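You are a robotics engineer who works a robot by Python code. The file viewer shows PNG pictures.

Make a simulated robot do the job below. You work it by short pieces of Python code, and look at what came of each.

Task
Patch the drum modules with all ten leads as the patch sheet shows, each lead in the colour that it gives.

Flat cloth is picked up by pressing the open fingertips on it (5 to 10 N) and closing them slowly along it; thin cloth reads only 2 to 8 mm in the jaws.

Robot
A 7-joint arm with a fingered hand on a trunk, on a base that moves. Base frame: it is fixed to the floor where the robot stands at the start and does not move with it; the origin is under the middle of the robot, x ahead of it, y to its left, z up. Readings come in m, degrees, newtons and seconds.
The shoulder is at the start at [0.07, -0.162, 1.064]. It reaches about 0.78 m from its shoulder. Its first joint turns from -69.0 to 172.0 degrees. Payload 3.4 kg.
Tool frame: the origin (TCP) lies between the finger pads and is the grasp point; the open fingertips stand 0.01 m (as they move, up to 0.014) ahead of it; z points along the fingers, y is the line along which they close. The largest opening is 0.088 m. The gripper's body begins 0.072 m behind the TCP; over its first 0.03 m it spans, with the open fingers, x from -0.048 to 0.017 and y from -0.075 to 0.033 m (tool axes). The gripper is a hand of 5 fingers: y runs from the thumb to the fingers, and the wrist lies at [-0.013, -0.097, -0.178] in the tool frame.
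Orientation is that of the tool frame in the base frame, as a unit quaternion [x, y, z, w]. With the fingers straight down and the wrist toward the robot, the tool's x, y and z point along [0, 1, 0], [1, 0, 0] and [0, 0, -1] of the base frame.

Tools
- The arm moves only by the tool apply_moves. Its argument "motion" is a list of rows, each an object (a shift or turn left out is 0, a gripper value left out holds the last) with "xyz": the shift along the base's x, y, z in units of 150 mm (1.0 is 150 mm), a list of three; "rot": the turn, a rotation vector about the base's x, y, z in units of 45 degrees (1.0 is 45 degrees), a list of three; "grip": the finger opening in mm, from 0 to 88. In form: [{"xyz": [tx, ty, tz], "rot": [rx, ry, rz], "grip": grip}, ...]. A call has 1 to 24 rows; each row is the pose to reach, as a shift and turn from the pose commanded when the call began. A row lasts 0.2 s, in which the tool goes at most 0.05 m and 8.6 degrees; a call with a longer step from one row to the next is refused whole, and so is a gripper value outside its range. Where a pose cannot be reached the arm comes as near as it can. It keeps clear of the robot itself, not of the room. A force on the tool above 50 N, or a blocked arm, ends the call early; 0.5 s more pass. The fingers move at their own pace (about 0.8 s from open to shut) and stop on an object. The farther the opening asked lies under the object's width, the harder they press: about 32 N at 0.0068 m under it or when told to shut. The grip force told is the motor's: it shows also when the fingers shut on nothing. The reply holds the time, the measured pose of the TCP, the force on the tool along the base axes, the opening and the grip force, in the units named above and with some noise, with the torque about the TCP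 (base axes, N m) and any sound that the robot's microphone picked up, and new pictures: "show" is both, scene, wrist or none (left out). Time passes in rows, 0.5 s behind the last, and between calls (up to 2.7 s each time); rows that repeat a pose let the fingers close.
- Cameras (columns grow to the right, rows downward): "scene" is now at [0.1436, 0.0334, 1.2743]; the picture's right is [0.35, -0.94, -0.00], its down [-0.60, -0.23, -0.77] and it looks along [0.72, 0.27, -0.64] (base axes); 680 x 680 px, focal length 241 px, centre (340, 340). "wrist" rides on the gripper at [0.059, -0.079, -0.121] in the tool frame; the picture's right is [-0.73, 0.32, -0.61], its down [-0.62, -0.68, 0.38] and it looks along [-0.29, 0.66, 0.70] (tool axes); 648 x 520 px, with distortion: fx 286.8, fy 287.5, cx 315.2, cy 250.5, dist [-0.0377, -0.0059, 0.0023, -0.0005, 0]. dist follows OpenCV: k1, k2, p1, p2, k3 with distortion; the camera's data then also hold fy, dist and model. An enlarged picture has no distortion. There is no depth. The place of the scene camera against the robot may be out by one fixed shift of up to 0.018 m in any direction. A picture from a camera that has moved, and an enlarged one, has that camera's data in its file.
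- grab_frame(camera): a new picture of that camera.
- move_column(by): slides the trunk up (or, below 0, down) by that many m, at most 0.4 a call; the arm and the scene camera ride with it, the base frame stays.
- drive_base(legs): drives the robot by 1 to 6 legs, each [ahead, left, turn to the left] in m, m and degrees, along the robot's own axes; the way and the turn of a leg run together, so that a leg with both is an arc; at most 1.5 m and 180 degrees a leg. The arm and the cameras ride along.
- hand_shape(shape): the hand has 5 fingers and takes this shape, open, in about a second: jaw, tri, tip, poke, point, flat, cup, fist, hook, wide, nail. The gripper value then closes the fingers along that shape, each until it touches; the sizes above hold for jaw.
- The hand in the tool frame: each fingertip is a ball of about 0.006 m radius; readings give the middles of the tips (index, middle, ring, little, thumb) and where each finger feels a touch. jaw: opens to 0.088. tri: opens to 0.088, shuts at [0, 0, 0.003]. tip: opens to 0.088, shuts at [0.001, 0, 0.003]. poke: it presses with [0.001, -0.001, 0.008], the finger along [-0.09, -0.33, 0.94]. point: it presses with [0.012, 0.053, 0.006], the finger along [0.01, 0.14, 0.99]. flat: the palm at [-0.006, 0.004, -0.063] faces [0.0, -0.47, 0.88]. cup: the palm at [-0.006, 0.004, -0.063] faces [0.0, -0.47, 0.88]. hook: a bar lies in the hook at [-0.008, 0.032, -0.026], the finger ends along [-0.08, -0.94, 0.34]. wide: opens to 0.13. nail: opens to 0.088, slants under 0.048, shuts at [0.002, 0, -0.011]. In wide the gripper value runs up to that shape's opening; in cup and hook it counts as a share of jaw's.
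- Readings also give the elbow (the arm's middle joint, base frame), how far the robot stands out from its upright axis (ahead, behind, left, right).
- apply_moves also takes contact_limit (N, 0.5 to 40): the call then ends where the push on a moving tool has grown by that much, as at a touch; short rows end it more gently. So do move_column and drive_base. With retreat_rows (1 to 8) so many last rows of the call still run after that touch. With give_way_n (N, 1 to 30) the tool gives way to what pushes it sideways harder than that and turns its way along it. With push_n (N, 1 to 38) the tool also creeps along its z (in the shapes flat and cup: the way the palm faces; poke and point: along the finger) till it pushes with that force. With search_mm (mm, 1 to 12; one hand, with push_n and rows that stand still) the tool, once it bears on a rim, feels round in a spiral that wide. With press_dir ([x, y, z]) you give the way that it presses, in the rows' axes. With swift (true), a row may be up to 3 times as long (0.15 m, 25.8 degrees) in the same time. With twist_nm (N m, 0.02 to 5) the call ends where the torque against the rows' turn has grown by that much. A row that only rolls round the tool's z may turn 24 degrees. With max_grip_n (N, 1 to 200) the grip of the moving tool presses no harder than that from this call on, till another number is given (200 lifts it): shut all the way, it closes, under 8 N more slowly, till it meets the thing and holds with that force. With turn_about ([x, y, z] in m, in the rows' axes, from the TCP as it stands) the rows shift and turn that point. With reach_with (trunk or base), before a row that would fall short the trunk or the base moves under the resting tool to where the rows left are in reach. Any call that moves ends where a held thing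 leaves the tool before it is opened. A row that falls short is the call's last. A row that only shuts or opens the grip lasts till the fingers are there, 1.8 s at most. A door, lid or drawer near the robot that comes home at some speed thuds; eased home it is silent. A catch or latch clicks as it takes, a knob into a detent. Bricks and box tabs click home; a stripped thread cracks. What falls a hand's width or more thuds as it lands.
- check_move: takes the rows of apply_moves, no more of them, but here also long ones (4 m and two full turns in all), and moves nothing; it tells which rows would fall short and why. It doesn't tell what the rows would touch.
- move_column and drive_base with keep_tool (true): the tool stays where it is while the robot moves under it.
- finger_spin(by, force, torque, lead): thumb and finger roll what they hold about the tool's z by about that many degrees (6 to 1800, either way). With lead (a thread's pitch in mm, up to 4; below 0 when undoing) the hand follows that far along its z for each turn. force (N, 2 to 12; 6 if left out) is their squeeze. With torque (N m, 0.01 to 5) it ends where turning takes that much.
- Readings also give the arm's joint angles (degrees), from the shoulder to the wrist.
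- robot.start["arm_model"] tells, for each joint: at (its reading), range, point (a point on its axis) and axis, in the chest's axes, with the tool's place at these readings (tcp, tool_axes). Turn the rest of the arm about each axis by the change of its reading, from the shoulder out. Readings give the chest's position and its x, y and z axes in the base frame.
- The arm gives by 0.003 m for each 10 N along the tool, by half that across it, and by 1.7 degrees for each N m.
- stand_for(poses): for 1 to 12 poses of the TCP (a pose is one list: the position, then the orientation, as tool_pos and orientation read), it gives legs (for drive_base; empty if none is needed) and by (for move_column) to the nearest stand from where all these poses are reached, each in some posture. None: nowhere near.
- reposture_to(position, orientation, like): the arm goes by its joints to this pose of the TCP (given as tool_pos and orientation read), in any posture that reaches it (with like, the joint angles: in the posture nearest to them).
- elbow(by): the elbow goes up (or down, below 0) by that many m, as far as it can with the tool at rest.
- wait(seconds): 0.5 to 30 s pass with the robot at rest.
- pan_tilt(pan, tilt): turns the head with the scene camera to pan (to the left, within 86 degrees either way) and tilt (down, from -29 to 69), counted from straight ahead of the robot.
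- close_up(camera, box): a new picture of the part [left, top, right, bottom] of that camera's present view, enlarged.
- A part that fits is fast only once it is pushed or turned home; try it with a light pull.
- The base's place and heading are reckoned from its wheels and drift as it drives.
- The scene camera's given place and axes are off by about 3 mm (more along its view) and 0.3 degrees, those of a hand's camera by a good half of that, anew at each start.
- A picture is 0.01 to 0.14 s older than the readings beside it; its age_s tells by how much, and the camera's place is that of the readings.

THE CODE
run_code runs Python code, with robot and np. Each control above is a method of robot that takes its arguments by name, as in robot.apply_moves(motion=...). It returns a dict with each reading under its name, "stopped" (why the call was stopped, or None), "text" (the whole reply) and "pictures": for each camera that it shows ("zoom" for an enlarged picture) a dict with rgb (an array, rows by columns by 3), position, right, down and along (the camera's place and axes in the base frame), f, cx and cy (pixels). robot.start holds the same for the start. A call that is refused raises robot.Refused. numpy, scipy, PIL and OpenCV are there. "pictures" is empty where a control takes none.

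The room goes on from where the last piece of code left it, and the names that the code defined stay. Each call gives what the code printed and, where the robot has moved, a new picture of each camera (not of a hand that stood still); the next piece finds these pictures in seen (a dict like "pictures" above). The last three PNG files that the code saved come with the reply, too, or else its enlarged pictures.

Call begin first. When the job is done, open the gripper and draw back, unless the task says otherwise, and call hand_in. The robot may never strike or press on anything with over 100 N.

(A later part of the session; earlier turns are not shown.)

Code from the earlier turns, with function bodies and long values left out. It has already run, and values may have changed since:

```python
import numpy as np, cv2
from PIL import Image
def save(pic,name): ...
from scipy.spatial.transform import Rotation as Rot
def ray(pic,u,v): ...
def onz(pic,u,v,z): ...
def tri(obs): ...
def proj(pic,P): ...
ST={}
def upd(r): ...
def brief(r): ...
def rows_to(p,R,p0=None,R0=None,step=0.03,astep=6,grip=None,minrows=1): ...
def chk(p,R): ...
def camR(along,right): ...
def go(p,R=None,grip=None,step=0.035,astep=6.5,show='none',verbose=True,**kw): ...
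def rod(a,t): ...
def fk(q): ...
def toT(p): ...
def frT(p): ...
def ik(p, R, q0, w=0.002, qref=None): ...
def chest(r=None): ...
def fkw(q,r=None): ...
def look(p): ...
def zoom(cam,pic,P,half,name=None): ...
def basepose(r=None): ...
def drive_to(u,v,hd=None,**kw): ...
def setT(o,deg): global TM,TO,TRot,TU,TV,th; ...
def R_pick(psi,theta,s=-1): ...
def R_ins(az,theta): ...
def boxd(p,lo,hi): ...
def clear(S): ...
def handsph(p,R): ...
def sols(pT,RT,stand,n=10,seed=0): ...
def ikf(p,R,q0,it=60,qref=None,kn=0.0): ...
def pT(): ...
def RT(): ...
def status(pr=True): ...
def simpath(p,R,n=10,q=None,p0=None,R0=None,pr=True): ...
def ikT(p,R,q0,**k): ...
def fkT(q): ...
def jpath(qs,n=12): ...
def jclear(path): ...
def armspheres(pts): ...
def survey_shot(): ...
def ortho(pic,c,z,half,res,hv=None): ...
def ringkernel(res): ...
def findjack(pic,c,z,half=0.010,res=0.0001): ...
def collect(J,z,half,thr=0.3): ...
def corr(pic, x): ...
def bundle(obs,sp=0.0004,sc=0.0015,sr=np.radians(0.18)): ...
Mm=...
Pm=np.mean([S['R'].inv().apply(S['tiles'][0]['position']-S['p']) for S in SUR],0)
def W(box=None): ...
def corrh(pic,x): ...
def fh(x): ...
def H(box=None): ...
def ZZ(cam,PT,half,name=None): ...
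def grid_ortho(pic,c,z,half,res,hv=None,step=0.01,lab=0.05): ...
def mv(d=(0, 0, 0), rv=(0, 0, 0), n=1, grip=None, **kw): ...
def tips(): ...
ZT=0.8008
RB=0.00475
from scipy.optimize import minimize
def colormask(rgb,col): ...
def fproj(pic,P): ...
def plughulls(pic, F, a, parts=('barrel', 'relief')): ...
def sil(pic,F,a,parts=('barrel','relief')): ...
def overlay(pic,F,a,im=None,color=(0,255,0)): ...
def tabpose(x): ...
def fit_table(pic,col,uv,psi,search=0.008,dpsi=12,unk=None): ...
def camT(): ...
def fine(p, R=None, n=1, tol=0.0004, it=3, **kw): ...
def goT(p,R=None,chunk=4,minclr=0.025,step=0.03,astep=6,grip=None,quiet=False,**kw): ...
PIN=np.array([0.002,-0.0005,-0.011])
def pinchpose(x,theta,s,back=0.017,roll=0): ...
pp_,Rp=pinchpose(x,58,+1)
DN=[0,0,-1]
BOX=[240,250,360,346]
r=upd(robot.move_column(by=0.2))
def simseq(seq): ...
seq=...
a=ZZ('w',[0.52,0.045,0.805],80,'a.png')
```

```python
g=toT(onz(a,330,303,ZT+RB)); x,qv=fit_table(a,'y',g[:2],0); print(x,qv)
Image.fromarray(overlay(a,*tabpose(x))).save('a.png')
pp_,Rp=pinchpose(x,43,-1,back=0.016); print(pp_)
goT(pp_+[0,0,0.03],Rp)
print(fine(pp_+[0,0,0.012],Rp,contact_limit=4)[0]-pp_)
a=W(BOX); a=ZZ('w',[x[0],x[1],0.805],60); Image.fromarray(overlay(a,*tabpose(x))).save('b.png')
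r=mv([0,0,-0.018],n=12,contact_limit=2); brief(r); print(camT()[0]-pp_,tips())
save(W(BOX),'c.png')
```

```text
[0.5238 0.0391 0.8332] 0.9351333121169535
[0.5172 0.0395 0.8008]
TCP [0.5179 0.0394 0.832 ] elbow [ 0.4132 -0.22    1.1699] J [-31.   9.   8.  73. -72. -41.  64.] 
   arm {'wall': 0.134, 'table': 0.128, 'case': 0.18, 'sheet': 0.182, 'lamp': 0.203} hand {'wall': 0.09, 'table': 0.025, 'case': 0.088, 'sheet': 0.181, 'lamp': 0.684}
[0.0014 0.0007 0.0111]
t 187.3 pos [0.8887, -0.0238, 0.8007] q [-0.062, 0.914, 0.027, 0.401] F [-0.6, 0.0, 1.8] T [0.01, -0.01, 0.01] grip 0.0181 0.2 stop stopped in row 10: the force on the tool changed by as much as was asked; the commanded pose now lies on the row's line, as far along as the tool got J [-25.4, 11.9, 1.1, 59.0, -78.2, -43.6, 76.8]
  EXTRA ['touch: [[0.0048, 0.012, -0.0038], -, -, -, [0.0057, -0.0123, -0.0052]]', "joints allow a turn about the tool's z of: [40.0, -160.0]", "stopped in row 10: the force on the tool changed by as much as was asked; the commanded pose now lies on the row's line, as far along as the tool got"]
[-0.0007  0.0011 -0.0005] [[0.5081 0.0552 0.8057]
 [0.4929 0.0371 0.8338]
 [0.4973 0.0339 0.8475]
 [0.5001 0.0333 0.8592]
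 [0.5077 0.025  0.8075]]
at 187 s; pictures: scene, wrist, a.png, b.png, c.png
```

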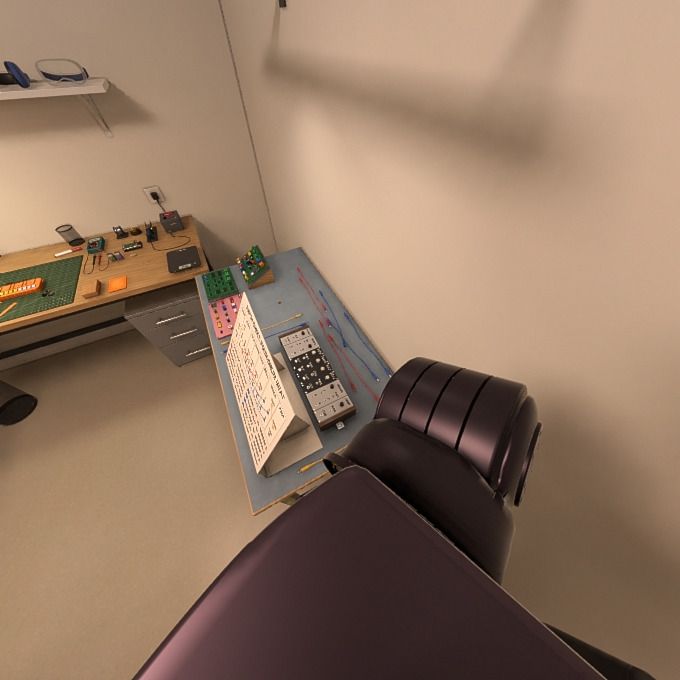

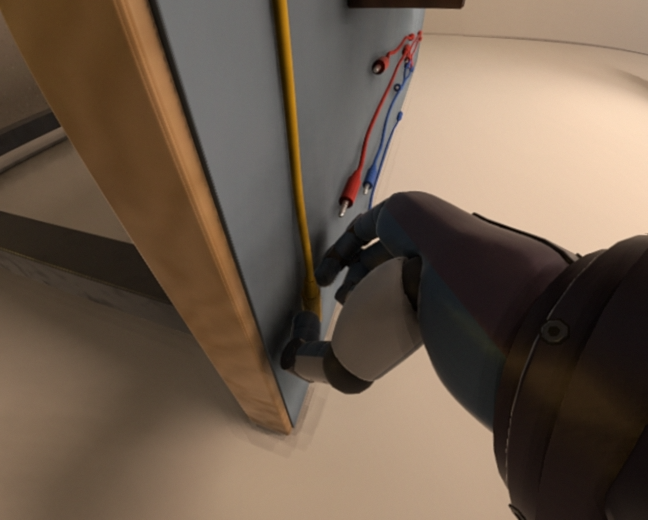

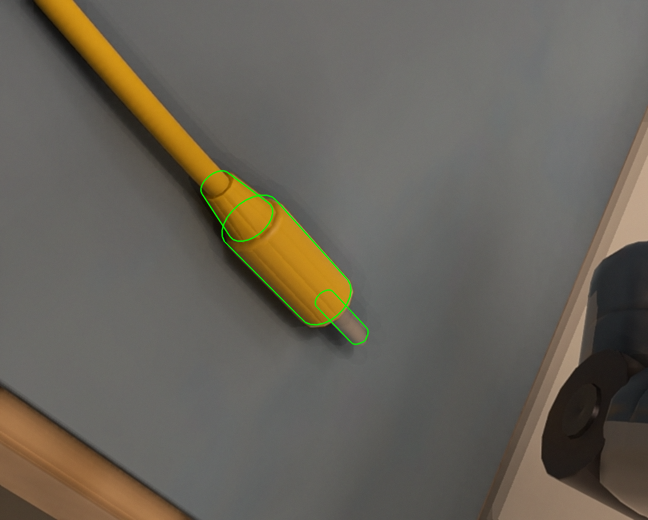

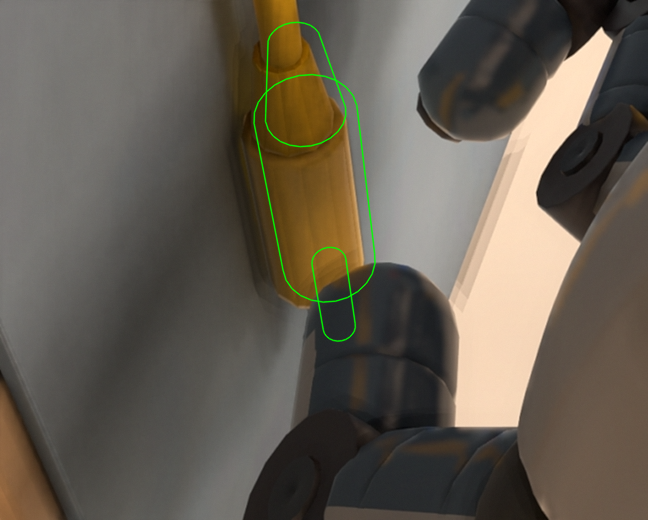

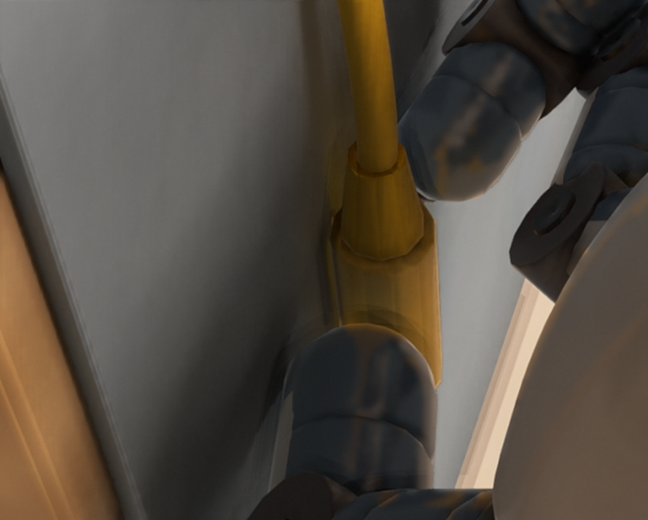

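```python
ZT=0.800
r=mv(n=3,push_n=3,press_dir=DN); brief(r); print(tips()[[0,4]])
r=mv(grip=0,max_grip_n=5,push_n=3,press_dir=DN); brief(r); print(r['fingertips'][0],r['fingertips'][4],tips()[[0,4]])
BOX=[250,262,360,350]
h0=W(BOX)
r=mv([0,0,0.032],n=4); brief(r); print(r['fingertips'][0],r['fingertips'][4])
h1=W(BOX)
r=upd(robot.wait(seconds=10)); brief(r); print(r['fingertips'][0],r['fingertips'][4])
h2=W(BOX)
save(h0,'a.png');save(h1,'b.png');save(h2,'c.png')
```

```text
t 188.4 pos [0.8887, -0.0243, 0.8003] q [-0.062, 0.914, 0.027, 0.401] F [-0.2, 0.5, 3.3] T [0.01, 0.01, -0.01] grip 0.019 0.0 stop None J [-25.4, 11.9, 1.1, 58.7, -78.3, -43.6, 77.0]
  EXTRA ['mean force: [0.25, 0.53, 2.2]', 'touch: [[0.0047, 0.0116, -0.0049], -, -, -, [0.0053, -0.0114, -0.0063]]', "joints allow a turn about the tool's z of: [40.0, -160.0]"]
[[0.5071 0.0541 0.8069]
 [0.5076 0.024  0.808 ]]
t 189.1 pos [0.8888, -0.0256, 0.8017] q [-0.062, 0.914, 0.027, 0.401] F [-0.5, 1.8, 3.0] T [0.02, 0.05, -0.01] grip 0.0081 2.7 stop None J [-25.6, 11.9, 1.2, 59.1, -78.2, -43.6, 76.8]
  EXTRA ['touch: [[0.0047, 0.0052, -0.0048], -, -, -, [0.0038, -0.007, -0.0074]]', "joints allow a turn about the tool's z of: [40.0, -160.0]"]
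[0.004, 0.0085, -0.0103] [0.0013, -0.0124, -0.0109] [[0.5066 0.0463 0.8057]
 [0.5084 0.0255 0.8081]]
t 190.4 pos [0.8886, -0.0242, 0.8313] q [-0.062, 0.914, 0.027, 0.401] F [-0.3, -0.5, -1.0] T [0.0, -0.02, -0.01] grip 0.0043 3.3 stop None J [-31.5, 12.6, 2.3, 72.2, -69.9, -45.4, 66.4]
  EXTRA ['touch: [[0.0032, 0.0028, -0.0091], -, -, -, [0.0025, -0.006, -0.0088]]', "joints allow a turn about the tool's z of: [70.0, -190.0]"]
[0.0035, 0.0063, -0.0103] [0.0015, -0.0109, -0.0115]
t 200.4 pos [0.8886, -0.0239, 0.8312] q [-0.062, 0.914, 0.027, 0.401] F [0.5, 0.4, 0.1] T [0.0, -0.03, 0.03] grip 0.0042 3.0 stop None J [-31.4, 12.6, 2.2, 72.1, -70.0, -45.4, 66.5]
  EXTRA ['mean force: [0.06, -0.06, -0.11]', 'touch: [[0.0029, 0.002, -0.0085], -, -, -, [0.0029, -0.006, -0.0091]]']
[0.0035, 0.0063, -0.0103] [0.0017, -0.0126, -0.0114]
at 200 s; pictures: scene, wrist, a.png, b.png, c.png
```

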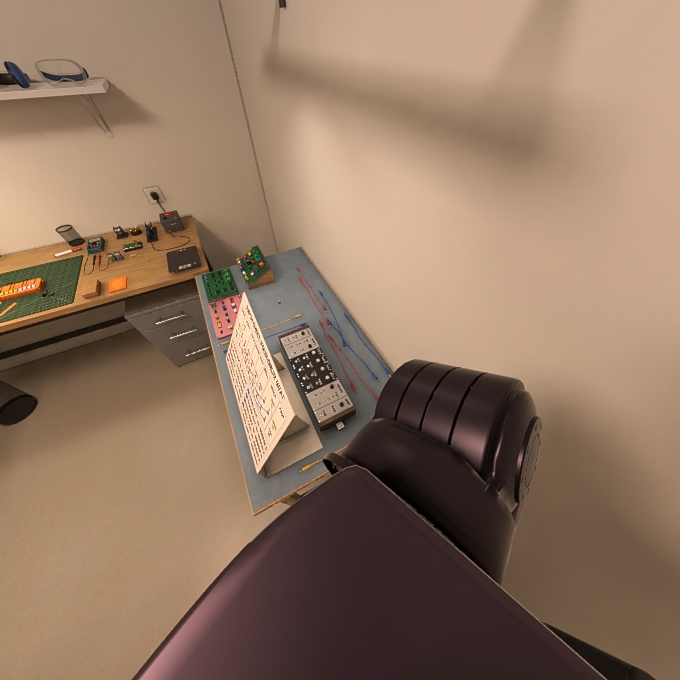

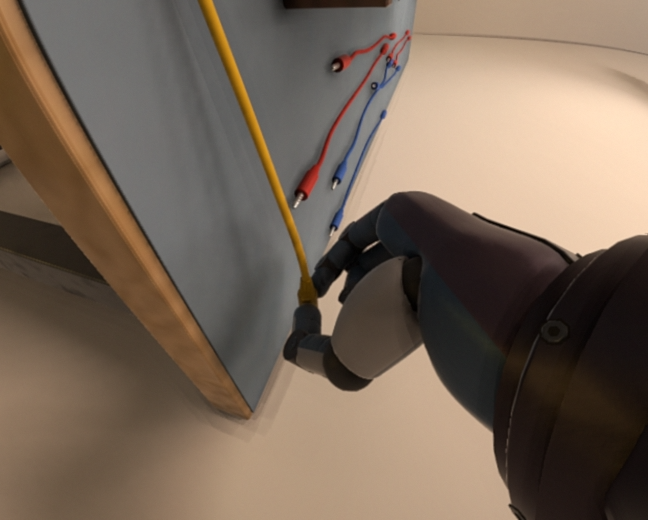

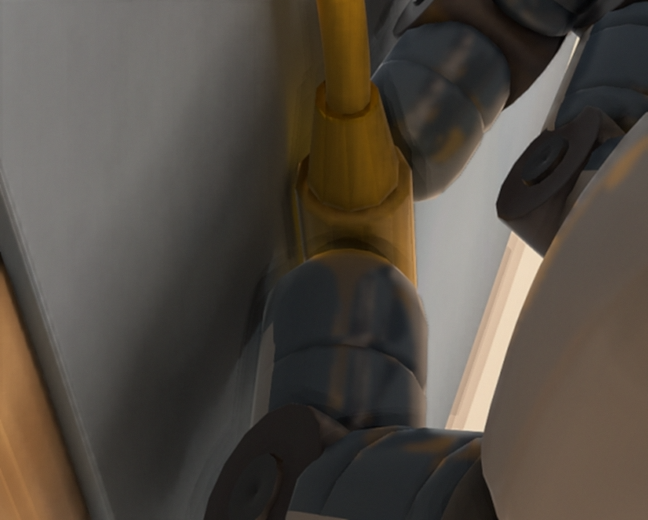

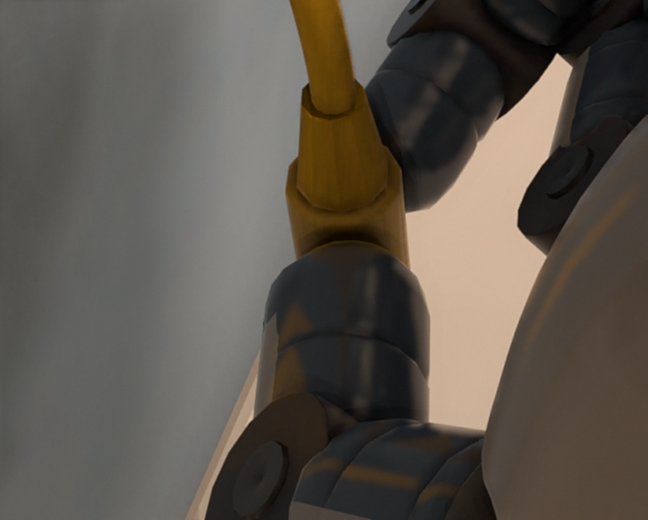

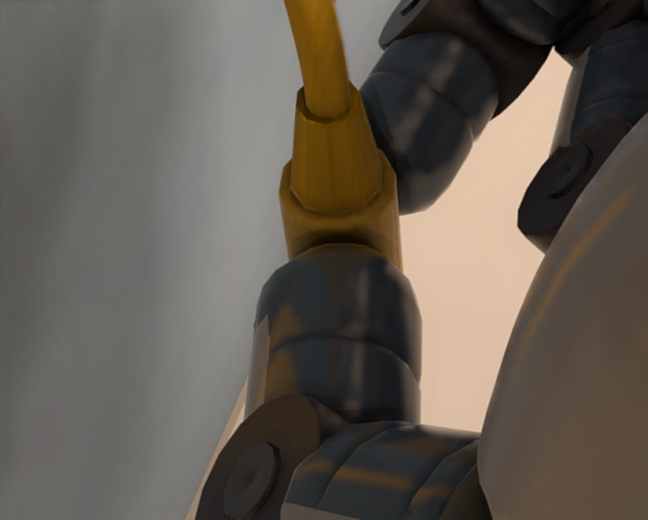

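```python
def gopin(c,R,**k): return goT(np.array(c)-R.apply(PIN),R,**k)
def pinT(): return pT()+RT().apply(PIN)
def hold():
    r=ST['r']; t=[l for l in r['text'].split('\n') if l.startswith('touch')]
    print('grip',r['grip_width'],r['grasp_force'],r['fingertips'][0],r['fingertips'][4],t)
gopin([0.47,0.06,0.865],R_pick(-3,88,-1),astep=4,step=0.015); hold(); save(W(BOX),'a.png')
gopin([0.42,0.09,0.90],R_ins(178,43),astep=4,step=0.015); hold(); save(W(BOX),'b.png')
```

```text
TCP [0.4732 0.0608 0.8543] elbow [ 0.5154 -0.206   1.2288] J [-43.  29.   3.  88. -18. -19.  66.] 
   arm {'wall': 0.032, 'table': 0.19, 'case': 0.217, 'sheet': 0.237, 'lamp': 0.202} hand {'wall': 0.094, 'table': 0.046, 'case': 0.079, 'sheet': 0.192, 'lamp': 0.613}
grip 0.0046 3.1 [0.0029, 0.0064, -0.0103] [0.0017, -0.0126, -0.0114] ['touch: [[0.0034, 0.0018, -0.0098], -, -, -, [0.0045, -0.0065, -0.0098]]']
HALT
t 211.7 pos [0.7826, 0.0143, 0.8906] q [-0.034, 0.933, -0.015, -0.357] F [0.3, -0.3, -0.3] T [0.02, -0.01, 0.02] grip 0.0 3.7 stop stopped in row 4: the held thing left the tool; the commanded pose is now the measured one J [-29.8, 14.4, 34.9, 71.1, 100.3, -50.1, -48.6]
  EXTRA ["joints allow a turn about the tool's z of: [20.0, -40.0]", 'stopped in row 4: the held thing left the tool; the commanded pose is now the measured one']
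TCP [0.4161 0.0899 0.8906] elbow [ 0.447  -0.1975  1.177 ] J [-30.  14.  35.  71. 100. -50. -49.] 
   arm {'wall': 0.03, 'table': 0.171, 'case': 0.218, 'sheet': 0.258, 'lamp': 0.202} hand {'wall': 0.029, 'table': 0.083, 'case': 0.05, 'sheet': 0.196, 'lamp': 0.63}
Traceback (most recent call last):
  File "code49", line 8, in <module>
    gopin([0.42,0.09,0.90],R_ins(178,43),astep=4,step=0.015); hold(); save(W(BOX),'b.png')
    ~~~~~^^^^^^^^^^^^^^^^^^^^^^^^^^^^^^^^^^^^^^^^^^^^^^^^^^^
  File "code49", line 2, in gopin
    def gopin(c,R,**k): return goT(np.array(c)-R.apply(PIN),R,**k)
                               ~~~^^^^^^^^^^^^^^^^^^^^^^^^^^^^^^^^
  File "code41", line 11, in goT
    print('HALT');brief(r);status(); raise RuntimeError('halt')
                                     ^^^^^^^^^^^^^^^^^^^^^^^^^^
RuntimeError: halt
at 212 s; pictures: scene, wrist, a.png
```

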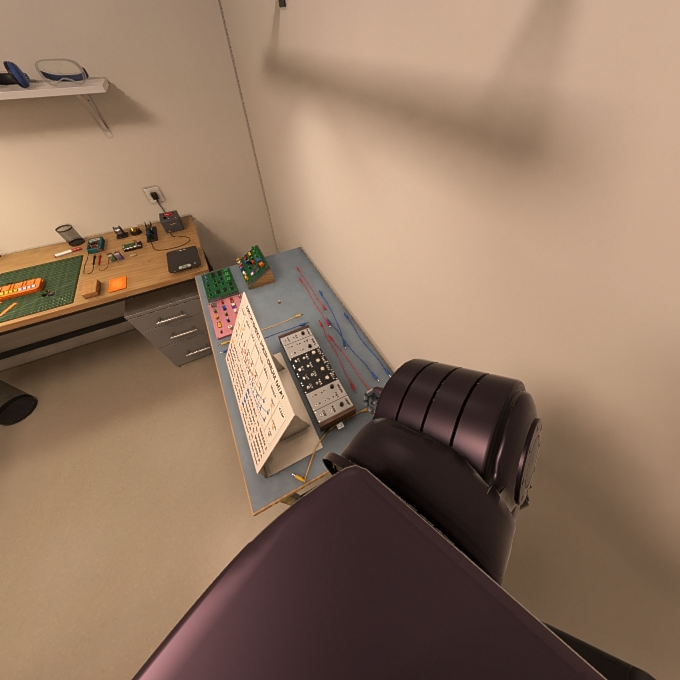

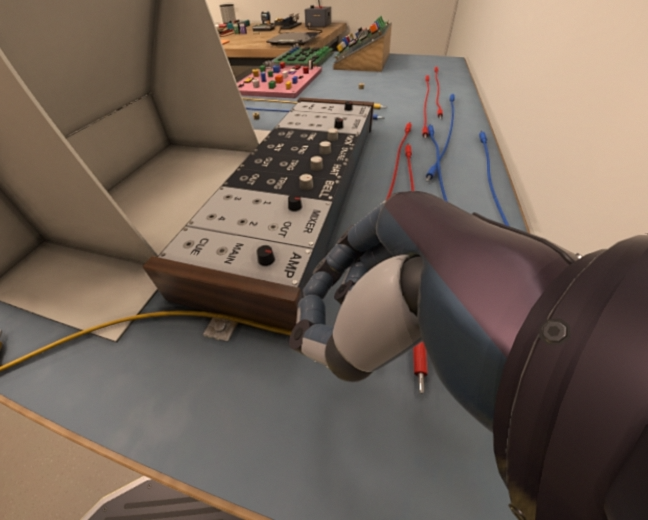

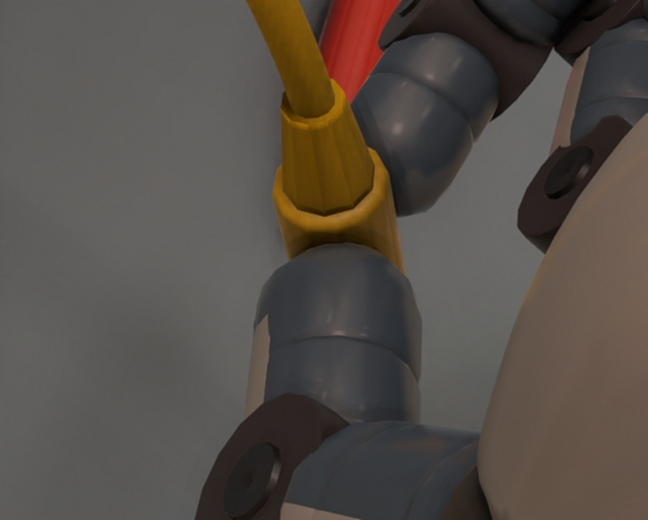

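```python
mv(grip=18)
seq=[([0.38,0.14,0.97],R_ins(170,30))]
if simseq(seq): goT(*seq[0],chunk=2)
w=W(); save(w,'a.png')
ZZ('h',[0.3,0.08,0.81],70,'b.png');
```

```text
[0.38 0.14 0.97] [-35.  12.  30. 107.  54. -40.   5.] err 0.0 arm {'wall': 0.037} hand {'wall': 0.037}
TCP [0.3782 0.1415 0.97  ] elbow [ 0.4457 -0.2245  1.1865] J [-35.  13.  30. 107.  54. -40.   5.] 
   arm {'wall': 0.101, 'table': 0.273, 'case': 0.252, 'sheet': 0.207, 'lamp': 0.202} hand {'wall': 0.109, 'table': 0.162, 'case': 0.116, 'sheet': 0.144, 'lamp': 0.527}
at 216 s; pictures: scene, wrist, a.png, b.png
```

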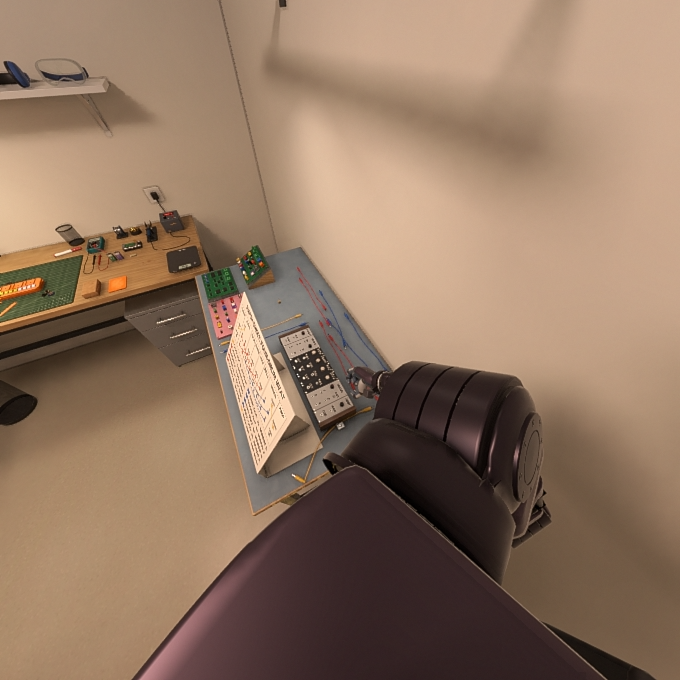

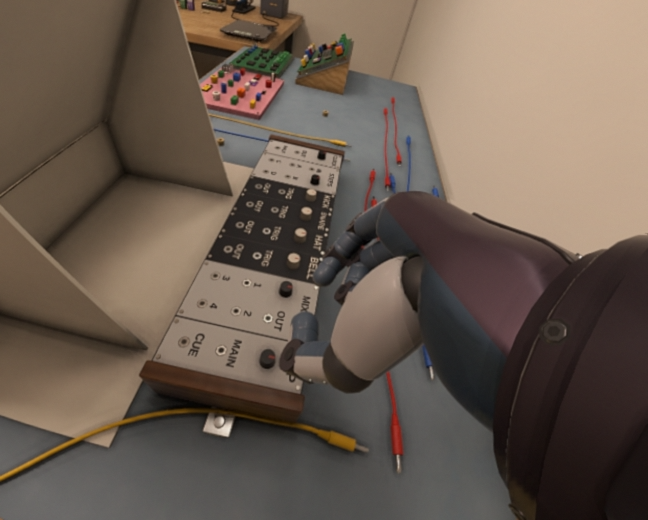

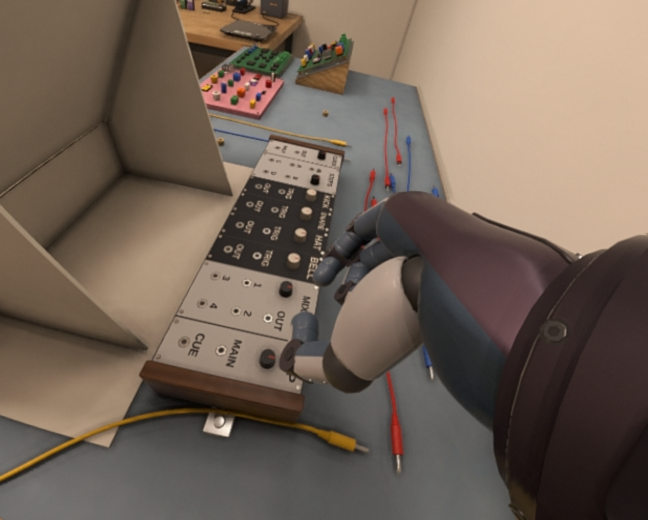

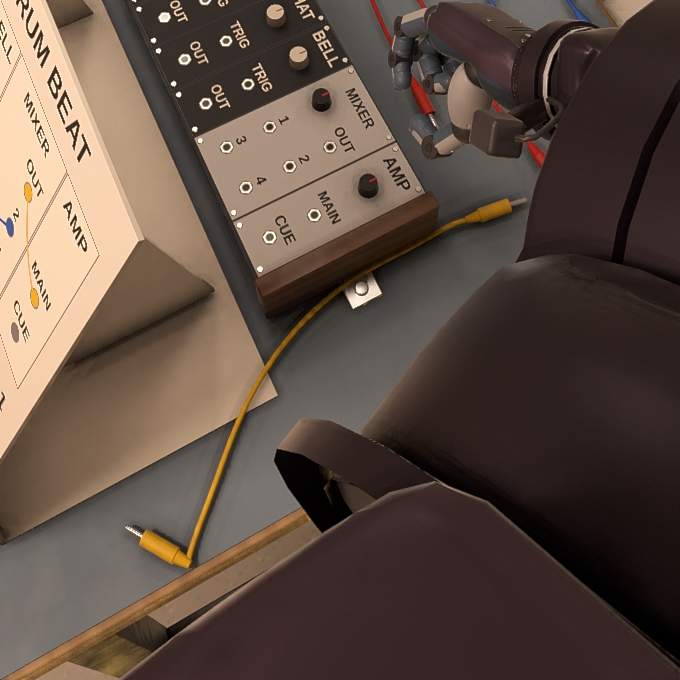

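```python
def locate(col,guess,psi,half=70,name='a.png',cam='w',**k):
    a=ZZ(cam,[guess[0]-0.012*np.cos(np.radians(psi)),guess[1]-0.012*np.sin(np.radians(psi)),ZT+RB],half)
    x,qv=fit_table(a,col,guess,psi,**k); print('plug',x,'fit',round(qv,2))
    if name: Image.fromarray(overlay(a,*tabpose(x))).save(name)
    return x,qv
g=toT(onz(w,355,446,ZT+RB)); print(g)
x,qv=locate('y',g[:2],-8)
pp_,Rp=pinchpose(x,90,-1,back=0.016); print(pp_,clear(handsph(pp_,Rp)))
seq=[(pp_+[0,-0.01,0.09],Rp),(pp_+[0,0,0.03],Rp)]
if simseq(seq):
    for p,R in seq: goT(p,R,chunk=3)
    print(fine(pp_+[0,0,0.012],Rp,contact_limit=4)[0]-pp_)
    r=mv([0,0,-0.018],n=12,contact_limit=2); brief(r); print(camT()[0]-pp_,tips()[[0,4]])
    save(W(BOX),'b.png')
```

```text
[0.455  0.1098 0.8048]
plug [ 0.4538  0.11   -7.1668] fit 0.96
[0.44   0.1122 0.795 ] {'wall': 0.124, 'table': -0.006, 'case': 0.027, 'sheet': 0.141, 'lamp': 0.672}
[0.44   0.1022 0.885 ] [-32.   4.  30.  97.  20. -35.  -0.] err 0.0 arm {} hand {}
[0.44   0.1122 0.825 ] [-25.   7.  26.  78.  22. -23.  -3.] err 0.0 arm {} hand {'table': 0.017, 'case': 0.03}
TCP [0.4403 0.1008 0.8855] elbow [ 0.438  -0.2295  1.1841] J [-36.  12.  22.  97.  12. -32.  17.] 
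   arm {'wall': 0.109, 'table': 0.218, 'case': 0.21, 'sheet': 0.193, 'lamp': 0.202} hand {'wall': 0.123, 'table': 0.077, 'case': 0.053, 'sheet': 0.144, 'lamp': 0.582}
TCP [0.4411 0.1144 0.8248] elbow [ 0.4259 -0.1895  1.1652] J [-27.  13.  18.  78.  12. -21.  15.] 
   arm {'wall': 0.121, 'table': 0.158, 'case': 0.154, 'sheet': 0.19, 'lamp': 0.202} hand {'wall': 0.123, 'table': 0.017, 'case': 0.031, 'sheet': 0.141, 'lamp': 0.642}
[0.0003 0.0001 0.0114]
t 224.7 pos [0.8039, 0.0387, 0.795] q [0.004, 1.0, -0.001, -0.001] F [0.4, -0.1, -0.1] T [0.01, 0.0, -0.01] grip 0.0193 0.0 stop stopped in row 10: the force on the tool changed by as much as was asked; the commanded pose now lies on the row's line, as far along as the tool got J [-23.4, 13.3, 16.4, 67.9, 13.2, -14.0, 14.0]
  EXTRA ['touch: [[0.0052, 0.012, -0.0043], -, -, -, -]', "joints allow a turn about the tool's z of: [30.0, -90.0]", "stopped in row 10: the force on the tool changed by as much as was asked; the commanded pose now lies on the row's line, as far along as the tool got"]
[-0.0007 -0.0001  0.    ] [[0.4395 0.1268 0.8058]
 [0.4362 0.0959 0.807 ]]
at 225 s; pictures: scene, wrist, a.png, b.png
```

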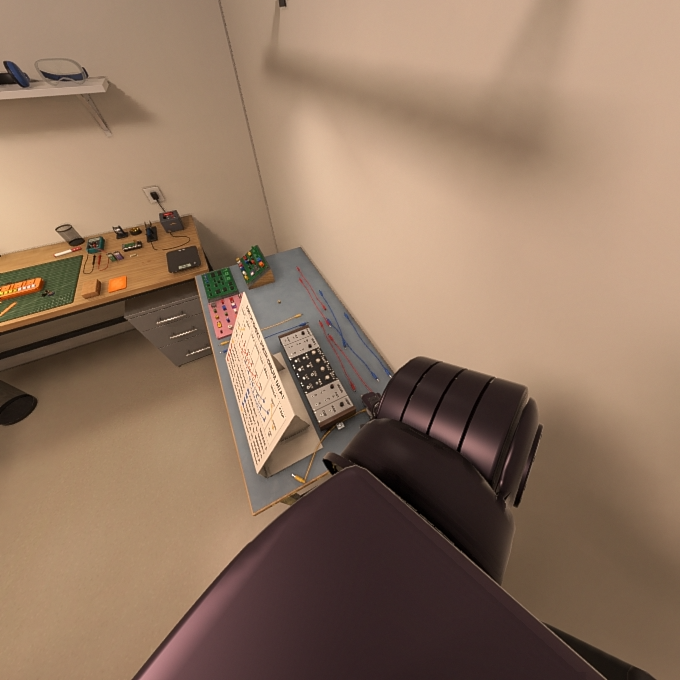

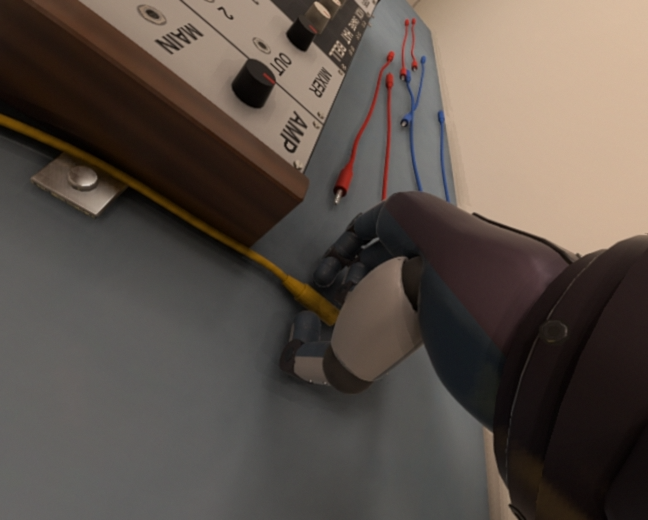

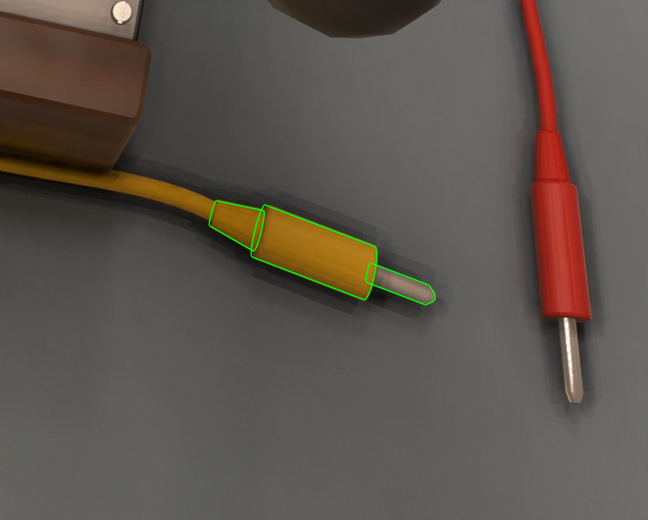

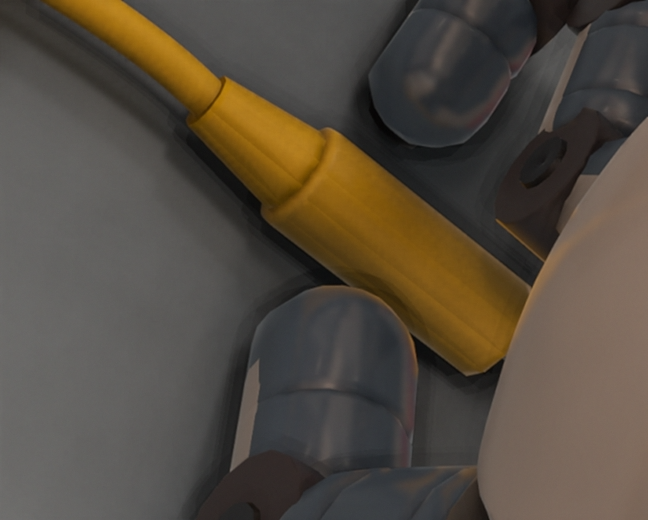

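```python
r=mv(n=4,push_n=4,press_dir=DN); brief(r); print(tips()[[0,4]])
r=mv(grip=0,n=5,max_grip_n=5,push_n=4,press_dir=DN); brief(r); print(tips()[[0,4]]); hold()
h0=W(BOX)
r=mv([0,0,0.016],n=2); hold(); h1=W(BOX)
r=mv([0.03,-0.01,0],n=3); hold()
r=mv([0.05,-0.02,0],n=5); hold(); h2=W(BOX)
def strip(pics,name,cols=3,size=(324,260)):
    ims=[cv2.resize(p['rgb'] if isinstance(p,dict) else p,size) for p in pics]
    while len(ims)%cols: ims.append(np.zeros_like(ims[0]))
    Image.fromarray(np.vstack([np.hstack(ims[i:i+cols]) for i in range(0,len(ims),cols)])).save(name)
strip([h0,h1,h2],'a.png')
```

```text
t 225.6 pos [0.8039, 0.0386, 0.7946] q [0.005, 1.0, 0.0, -0.001] F [0.4, 0.8, 3.3] T [0.01, 0.01, 0.0] grip 0.0193 0.0 stop None J [-23.3, 13.3, 16.3, 67.6, 13.3, -13.8, 14.0]
  EXTRA ['mean force: [0.16, -0.09, 2.07]', 'touch: [[0.0053, 0.012, -0.0048], -, -, -, [-0.0003, -0.0133, -0.0053]]', "joints allow a turn about the tool's z of: [30.0, -90.0]"]
[[0.4395 0.1267 0.8054]
 [0.4359 0.0957 0.8053]]
t 227.2 pos [0.8019, 0.0381, 0.7946] q [0.005, 1.0, 0.0, -0.001] F [-0.5, 0.6, 3.8] T [0.02, -0.01, -0.02] grip 0.0064 5.1 stop None J [-23.1, 13.3, 16.3, 67.4, 13.2, -13.7, 14.0]
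  EXTRA ['mean force: [0.35, 0.95, 3.49]', 'touch: [[0.0029, 0.0072, -0.0075], -, -, -, [0.0022, -0.006, -0.0114]]', "joints allow a turn about the tool's z of: [30.0, -90.0]"]
[[0.4359 0.1187 0.8062]
 [0.4348 0.1008 0.8066]]
grip 0.0064 5.1 [0.0031, 0.0071, -0.0116] [0.0019, -0.0108, -0.012] ['touch: [[0.0029, 0.0072, -0.0075], -, -, -, [0.0022, -0.006, -0.0114]]']
grip 0.0059 5.1 [0.0031, 0.0071, -0.0116] [0.0019, -0.0108, -0.012] ['touch: [[0.0023, 0.0031, -0.0099], -, -, -, [0.002, -0.0056, -0.0116]]']
grip 0.0059 4.8 [0.0031, 0.0071, -0.0116] [0.0019, -0.0108, -0.012] ['touch: [[0.0025, 0.0032, -0.0099], -, -, -, [0.0023, -0.0063, -0.0107]]']
grip 0.0059 4.6 [0.0031, 0.0071, -0.0116] [0.0019, -0.0108, -0.012] ['touch: [[0.0033, 0.0034, -0.0108], -, -, -, [0.0018, -0.0064, -0.011]]']
at 231 s; pictures: scene, wrist, a.png
```

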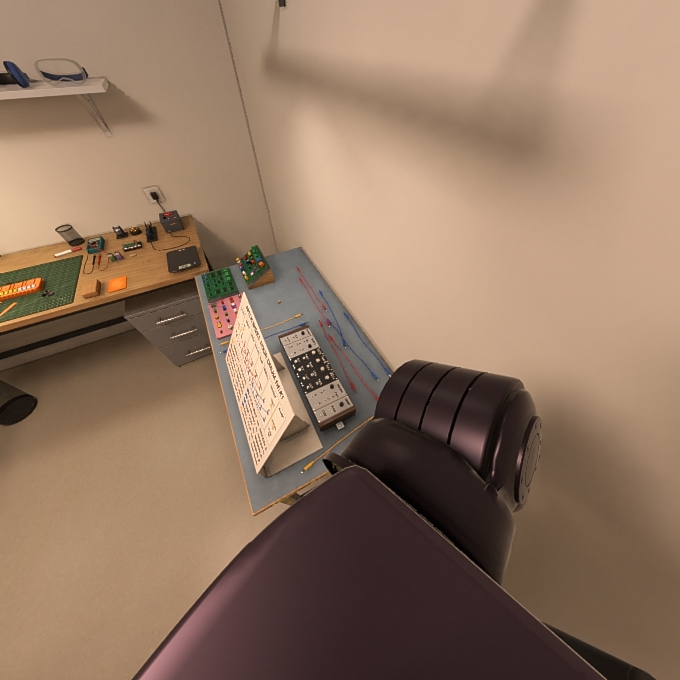

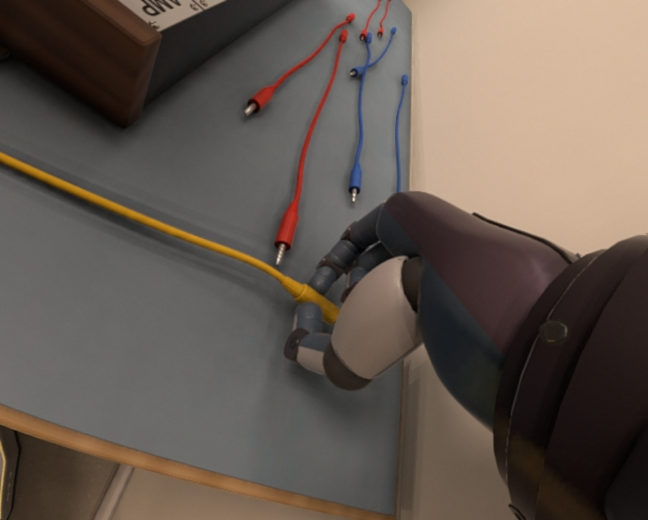

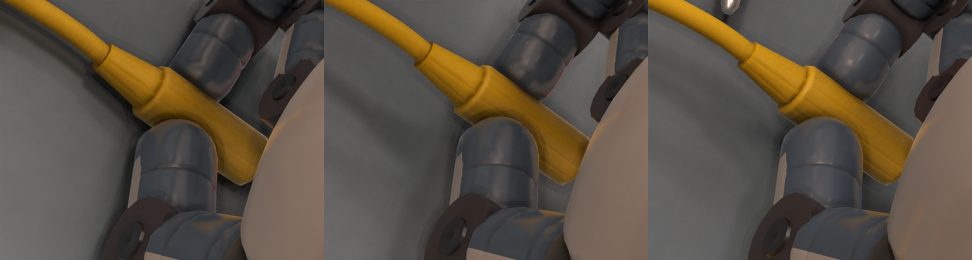

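```python
def mvp(d=(0,0,0),rv=(0,0,0),**kw):
    return mv(d,rv,turn_about=ST['R'].apply(PIN).tolist(),**kw)
pc,Rc=camT(); print(pc+Rc.apply(PIN))
mv([0.0,-0.015,0],n=2)
pc,Rc=camT(); c0=pc+Rc.apply(PIN)
r=mv([0,0,0.8085-c0[2]],n=4,contact_limit=2); brief(r)
pics=[W(BOX)]
for i in range(6):
    yv=RT().apply([0,1,0])
    r=mvp(rv=-yv*8,n=3); pc,Rc=camT()
    print(i,'z.tool',Rc.apply([0,0,1]).round(2),pc+Rc.apply(PIN),r['force'],r['stopped']); hold(); pics.append(W(BOX))
    if r['stopped']: break
strip(pics,'a.png',4); status()
```

```text
[0.517  0.081  0.8194]
t 233.6 pos [0.8869, 0.0018, 0.7979] q [0.004, 1.0, -0.001, -0.001] F [-0.1, 0.6, -0.6] T [-0.02, 0.0, 0.02] grip 0.0059 4.9 stop None J [-31.8, 25.3, 7.6, 61.6, 26.6, -1.6, 17.9]
  EXTRA ['touch: [[0.0031, 0.0029, -0.0109], -, -, -, [0.0019, -0.0056, -0.0113]]', "joints allow a turn about the tool's z of: [160.0, -60.0]"]
0 z.tool [ 0.13 -0.02 -0.99] [0.5179 0.0654 0.8102] [0.2, 0.3, -0.8] None
grip 0.0058 4.9 [0.0031, 0.0071, -0.0116] [0.0019, -0.0108, -0.012] ['touch: [[0.0035, 0.0023, -0.01], -, -, -, [0.0025, -0.0057, -0.0112]]']
1 z.tool [ 0.27 -0.03 -0.96] [0.5174 0.067  0.8094] [0.7, 0.0, 0.0] None
grip 0.0058 4.7 [0.0031, 0.0071, -0.0116] [0.0019, -0.0108, -0.012] ['touch: [[0.0022, 0.003, -0.0102], -, -, -, [0.0018, -0.007, -0.0111]]']
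2 z.tool [ 0.4  -0.05 -0.92] [0.5157 0.0665 0.8098] [-0.6, -0.3, 0.6] None
grip 0.0058 5.4 [0.0031, 0.0071, -0.0116] [0.0019, -0.0108, -0.012] ['touch: [[0.0018, 0.0034, -0.0091], -, -, -, [0.0017, -0.0072, -0.0106]]']
3 z.tool [ 0.52 -0.07 -0.85] [0.5167 0.067  0.8097] [-0.1, 0.0, -0.2] None
grip 0.0051 5.2 [0.0031, 0.0071, -0.0116] [0.0021, -0.0108, -0.0111] ['touch: [[0.0028, 0.0028, -0.0098], -, -, -, [0.0023, -0.0072, -0.012]]']
4 z.tool [ 0.63 -0.08 -0.77] [0.517  0.0678 0.8105] [0.8, 0.3, 0.3] None
grip 0.004 5.2 [0.0034, 0.007, -0.0095] [0.0021, -0.0108, -0.0111] ['touch: [[0.0029, 0.0028, -0.0093], -, -, -, [0.0033, -0.0068, -0.01]]']
5 z.tool [ 0.74 -0.09 -0.67] [0.5171 0.0649 0.8096] [1.1, 0.2, 0.3] None
grip 0.004 4.7 [0.0034, 0.007, -0.0095] [0.0021, -0.0108, -0.0111] ['touch: [[0.0026, 0.0036, -0.0088], -, -, -, [0.0017, -0.007, -0.0103]]']
TCP [0.5253 0.0655 0.8037] elbow [ 0.2524 -0.0962  1.1406] J [  8. -14.  94.  57. -47.  16. -33.] 
   arm {'wall': 0.177, 'table': 0.089, 'case': 0.129, 'sheet': 0.102, 'lamp': 0.202} hand {'wall': 0.081, 'table': -0.004, 'case': 0.072, 'sheet': 0.154, 'lamp': 0.712}
at 240 s; pictures: scene, wrist, a.png
```

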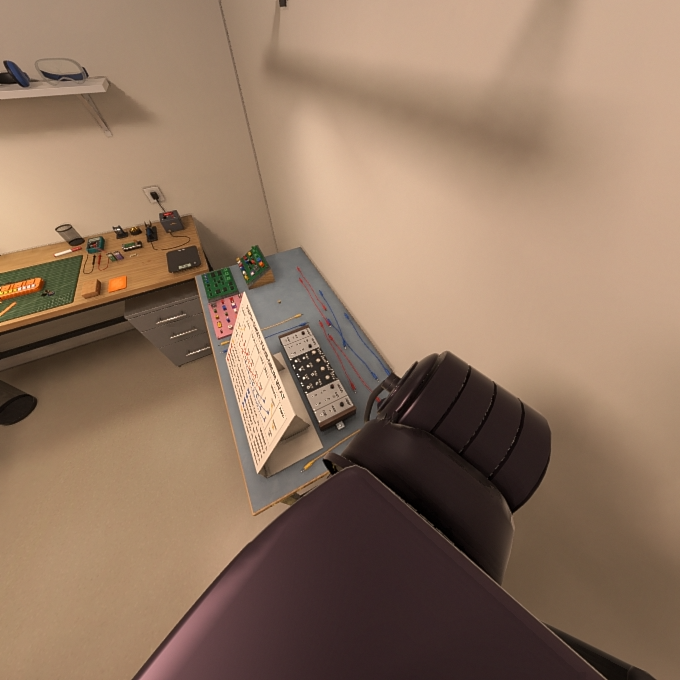

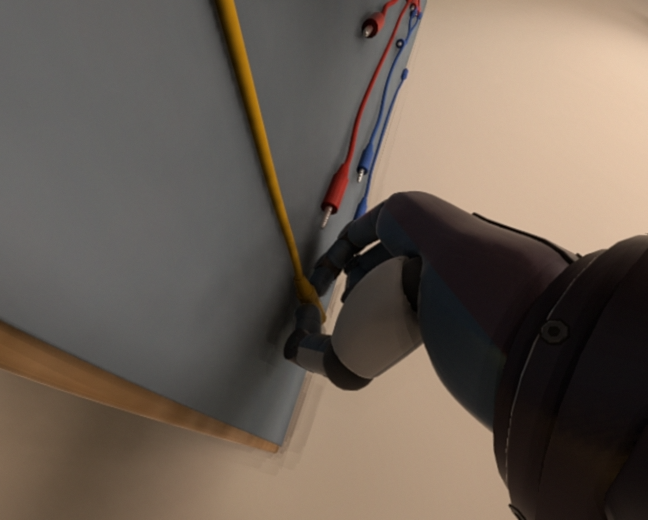

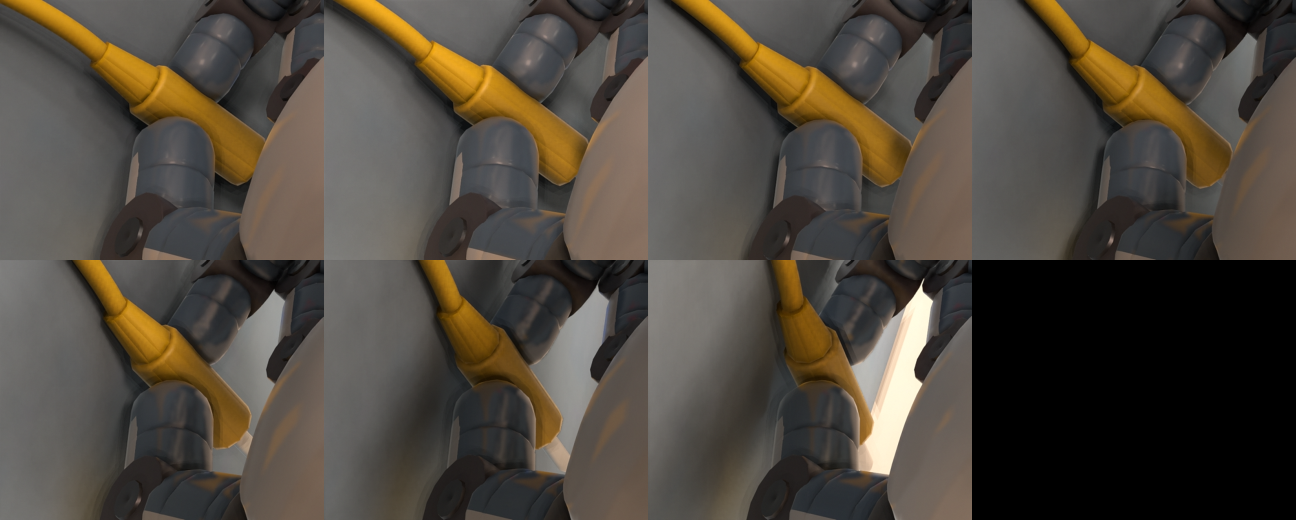

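```python
UNK=np.zeros((520,648),'uint8')
cv2.fillPoly(UNK,[np.array([(170,520),(235,400),(248,305),(275,255),(345,228),(405,250),(438,310),(438,425),(470,425),(485,350),(540,240),(648,90),(648,520)])],1)
def toolframe(pic):
    M=np.stack([pic['right'],pic['down'],pic['along']],1); Rt=Rot.from_matrix(M)*Mm.inv(); return pic['position']-Rt.apply(Pm),Rt
def handpose(y):
    # y: theta (signed, + = tip toward -x), yaw toward +y, s (front face ahead of pinch), lateral offset, y offset
    t,b=np.radians(y[:2]); a=np.array([-np.sin(t)*np.cos(b),np.sin(b),np.cos(t)*np.cos(b)]); e=np.array([np.cos(t),0,np.sin(t)])
    return PIN+a*y[2]+e*y[3]+np.array([0,y[4],0]),a
def fit_hand(pic,col,y0,extra=None,name=None,starts=(0,-12,12)):
    w=(colormask(pic['rgb'],col)*2-1); w=np.where(UNK>0,0,w).astype('float32'); pt,Rt=toolframe(pic)
    S=np.array([4,3,0.001,0.0007,0.0007])
    if extra is not None: we=(colormask(extra['rgb'],col)*2-1).astype('float32')
    def sc(y):
        F,a=handpose(y); Fw,aw=pt+Rt.apply(F),Rt.apply(a)
        s=-float(cv2.sumElems(w*sil(pic,Fw,aw))[0])/255
        return s+150*((y[1]/4)**2+((y[4]+0.0012)/0.0008)**2+((y[3]-0.001)/0.002)**2)
    best=None
    for dt in starts:
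        x0=np.array(y0,float)+[dt,0,0,0,0]
        o=minimize(lambda y:sc(x0+y*S),np.zeros(5),method='Nelder-Mead',options=dict(initial_simplex=np.vstack([np.zeros(5),1.5*np.eye(5)]),xatol=0.04,fatol=2,maxfev=500))
        if best is None or o.fun<best[0]: best=(o.fun,x0+o.x*S)
    y=best[1]; F,a=handpose(y); im=overlay(pic,pt+Rt.apply(F),Rt.apply(a))
    if name: Image.fromarray(im).save(name)
    return y,im
ims=[]
y=np.array([90,0,0.016,0.001,-0.0012])
for p_ in (pics[0],pics[2],pics[4],pics[6]):
    y,im=fit_hand(p_,'y',y); print(y*[1,1,1000,1000,1000]); ims.append(im)
for dz in (0.03,0.03,0.03,0.03):
    r=mv([-0.004,0,dz],n=5); y,im=fit_hand(W(BOX),'y',y); print(round(pinT()[2],3),y*[1,1,1000,1000,1000],r['grasp_force'],r['stopped']); ims.append(im)
    a_,h_=status(False)
    if r['stopped'] or y[0]>80 or min(a_.values())<0.04: break
strip(ims,'a.png',4); status()
```

```text
[92.8983  1.1126 14.2777  2.1397 -1.1381]
[90.0061  1.1649 14.4171  2.4362 -1.3155]
[76.7098  0.2919 15.0287  3.0834 -1.4798]
[57.4252 -2.7875 16.4792  3.8811 -1.4122]
0.841 [61.8899 -1.9818 16.0942  3.9896 -1.559 ] 4.9 None
0.871 [63.9806 -2.1207 15.8457  4.0088 -1.5032] 5.6 None
0.901 [64.5056 -2.0813 15.6771  3.9812 -1.5603] 4.4 None
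0.929 [63.8046 -4.202  15.2594  4.0678 -1.5182] 4.7 None
TCP [0.5125 0.0649 0.9229] elbow [ 0.4378 -0.2363  1.188 ] J [ -37.   12.    8.  101.  131.   60. -140.] 
   arm {'wall': 0.109, 'table': 0.21, 'case': 0.213, 'sheet': 0.142, 'lamp': 0.202} hand {'wall': 0.094, 'table': 0.116, 'case': 0.125, 'sheet': 0.143, 'lamp': 0.593}
at 250 s; pictures: scene, wrist, a.png
```

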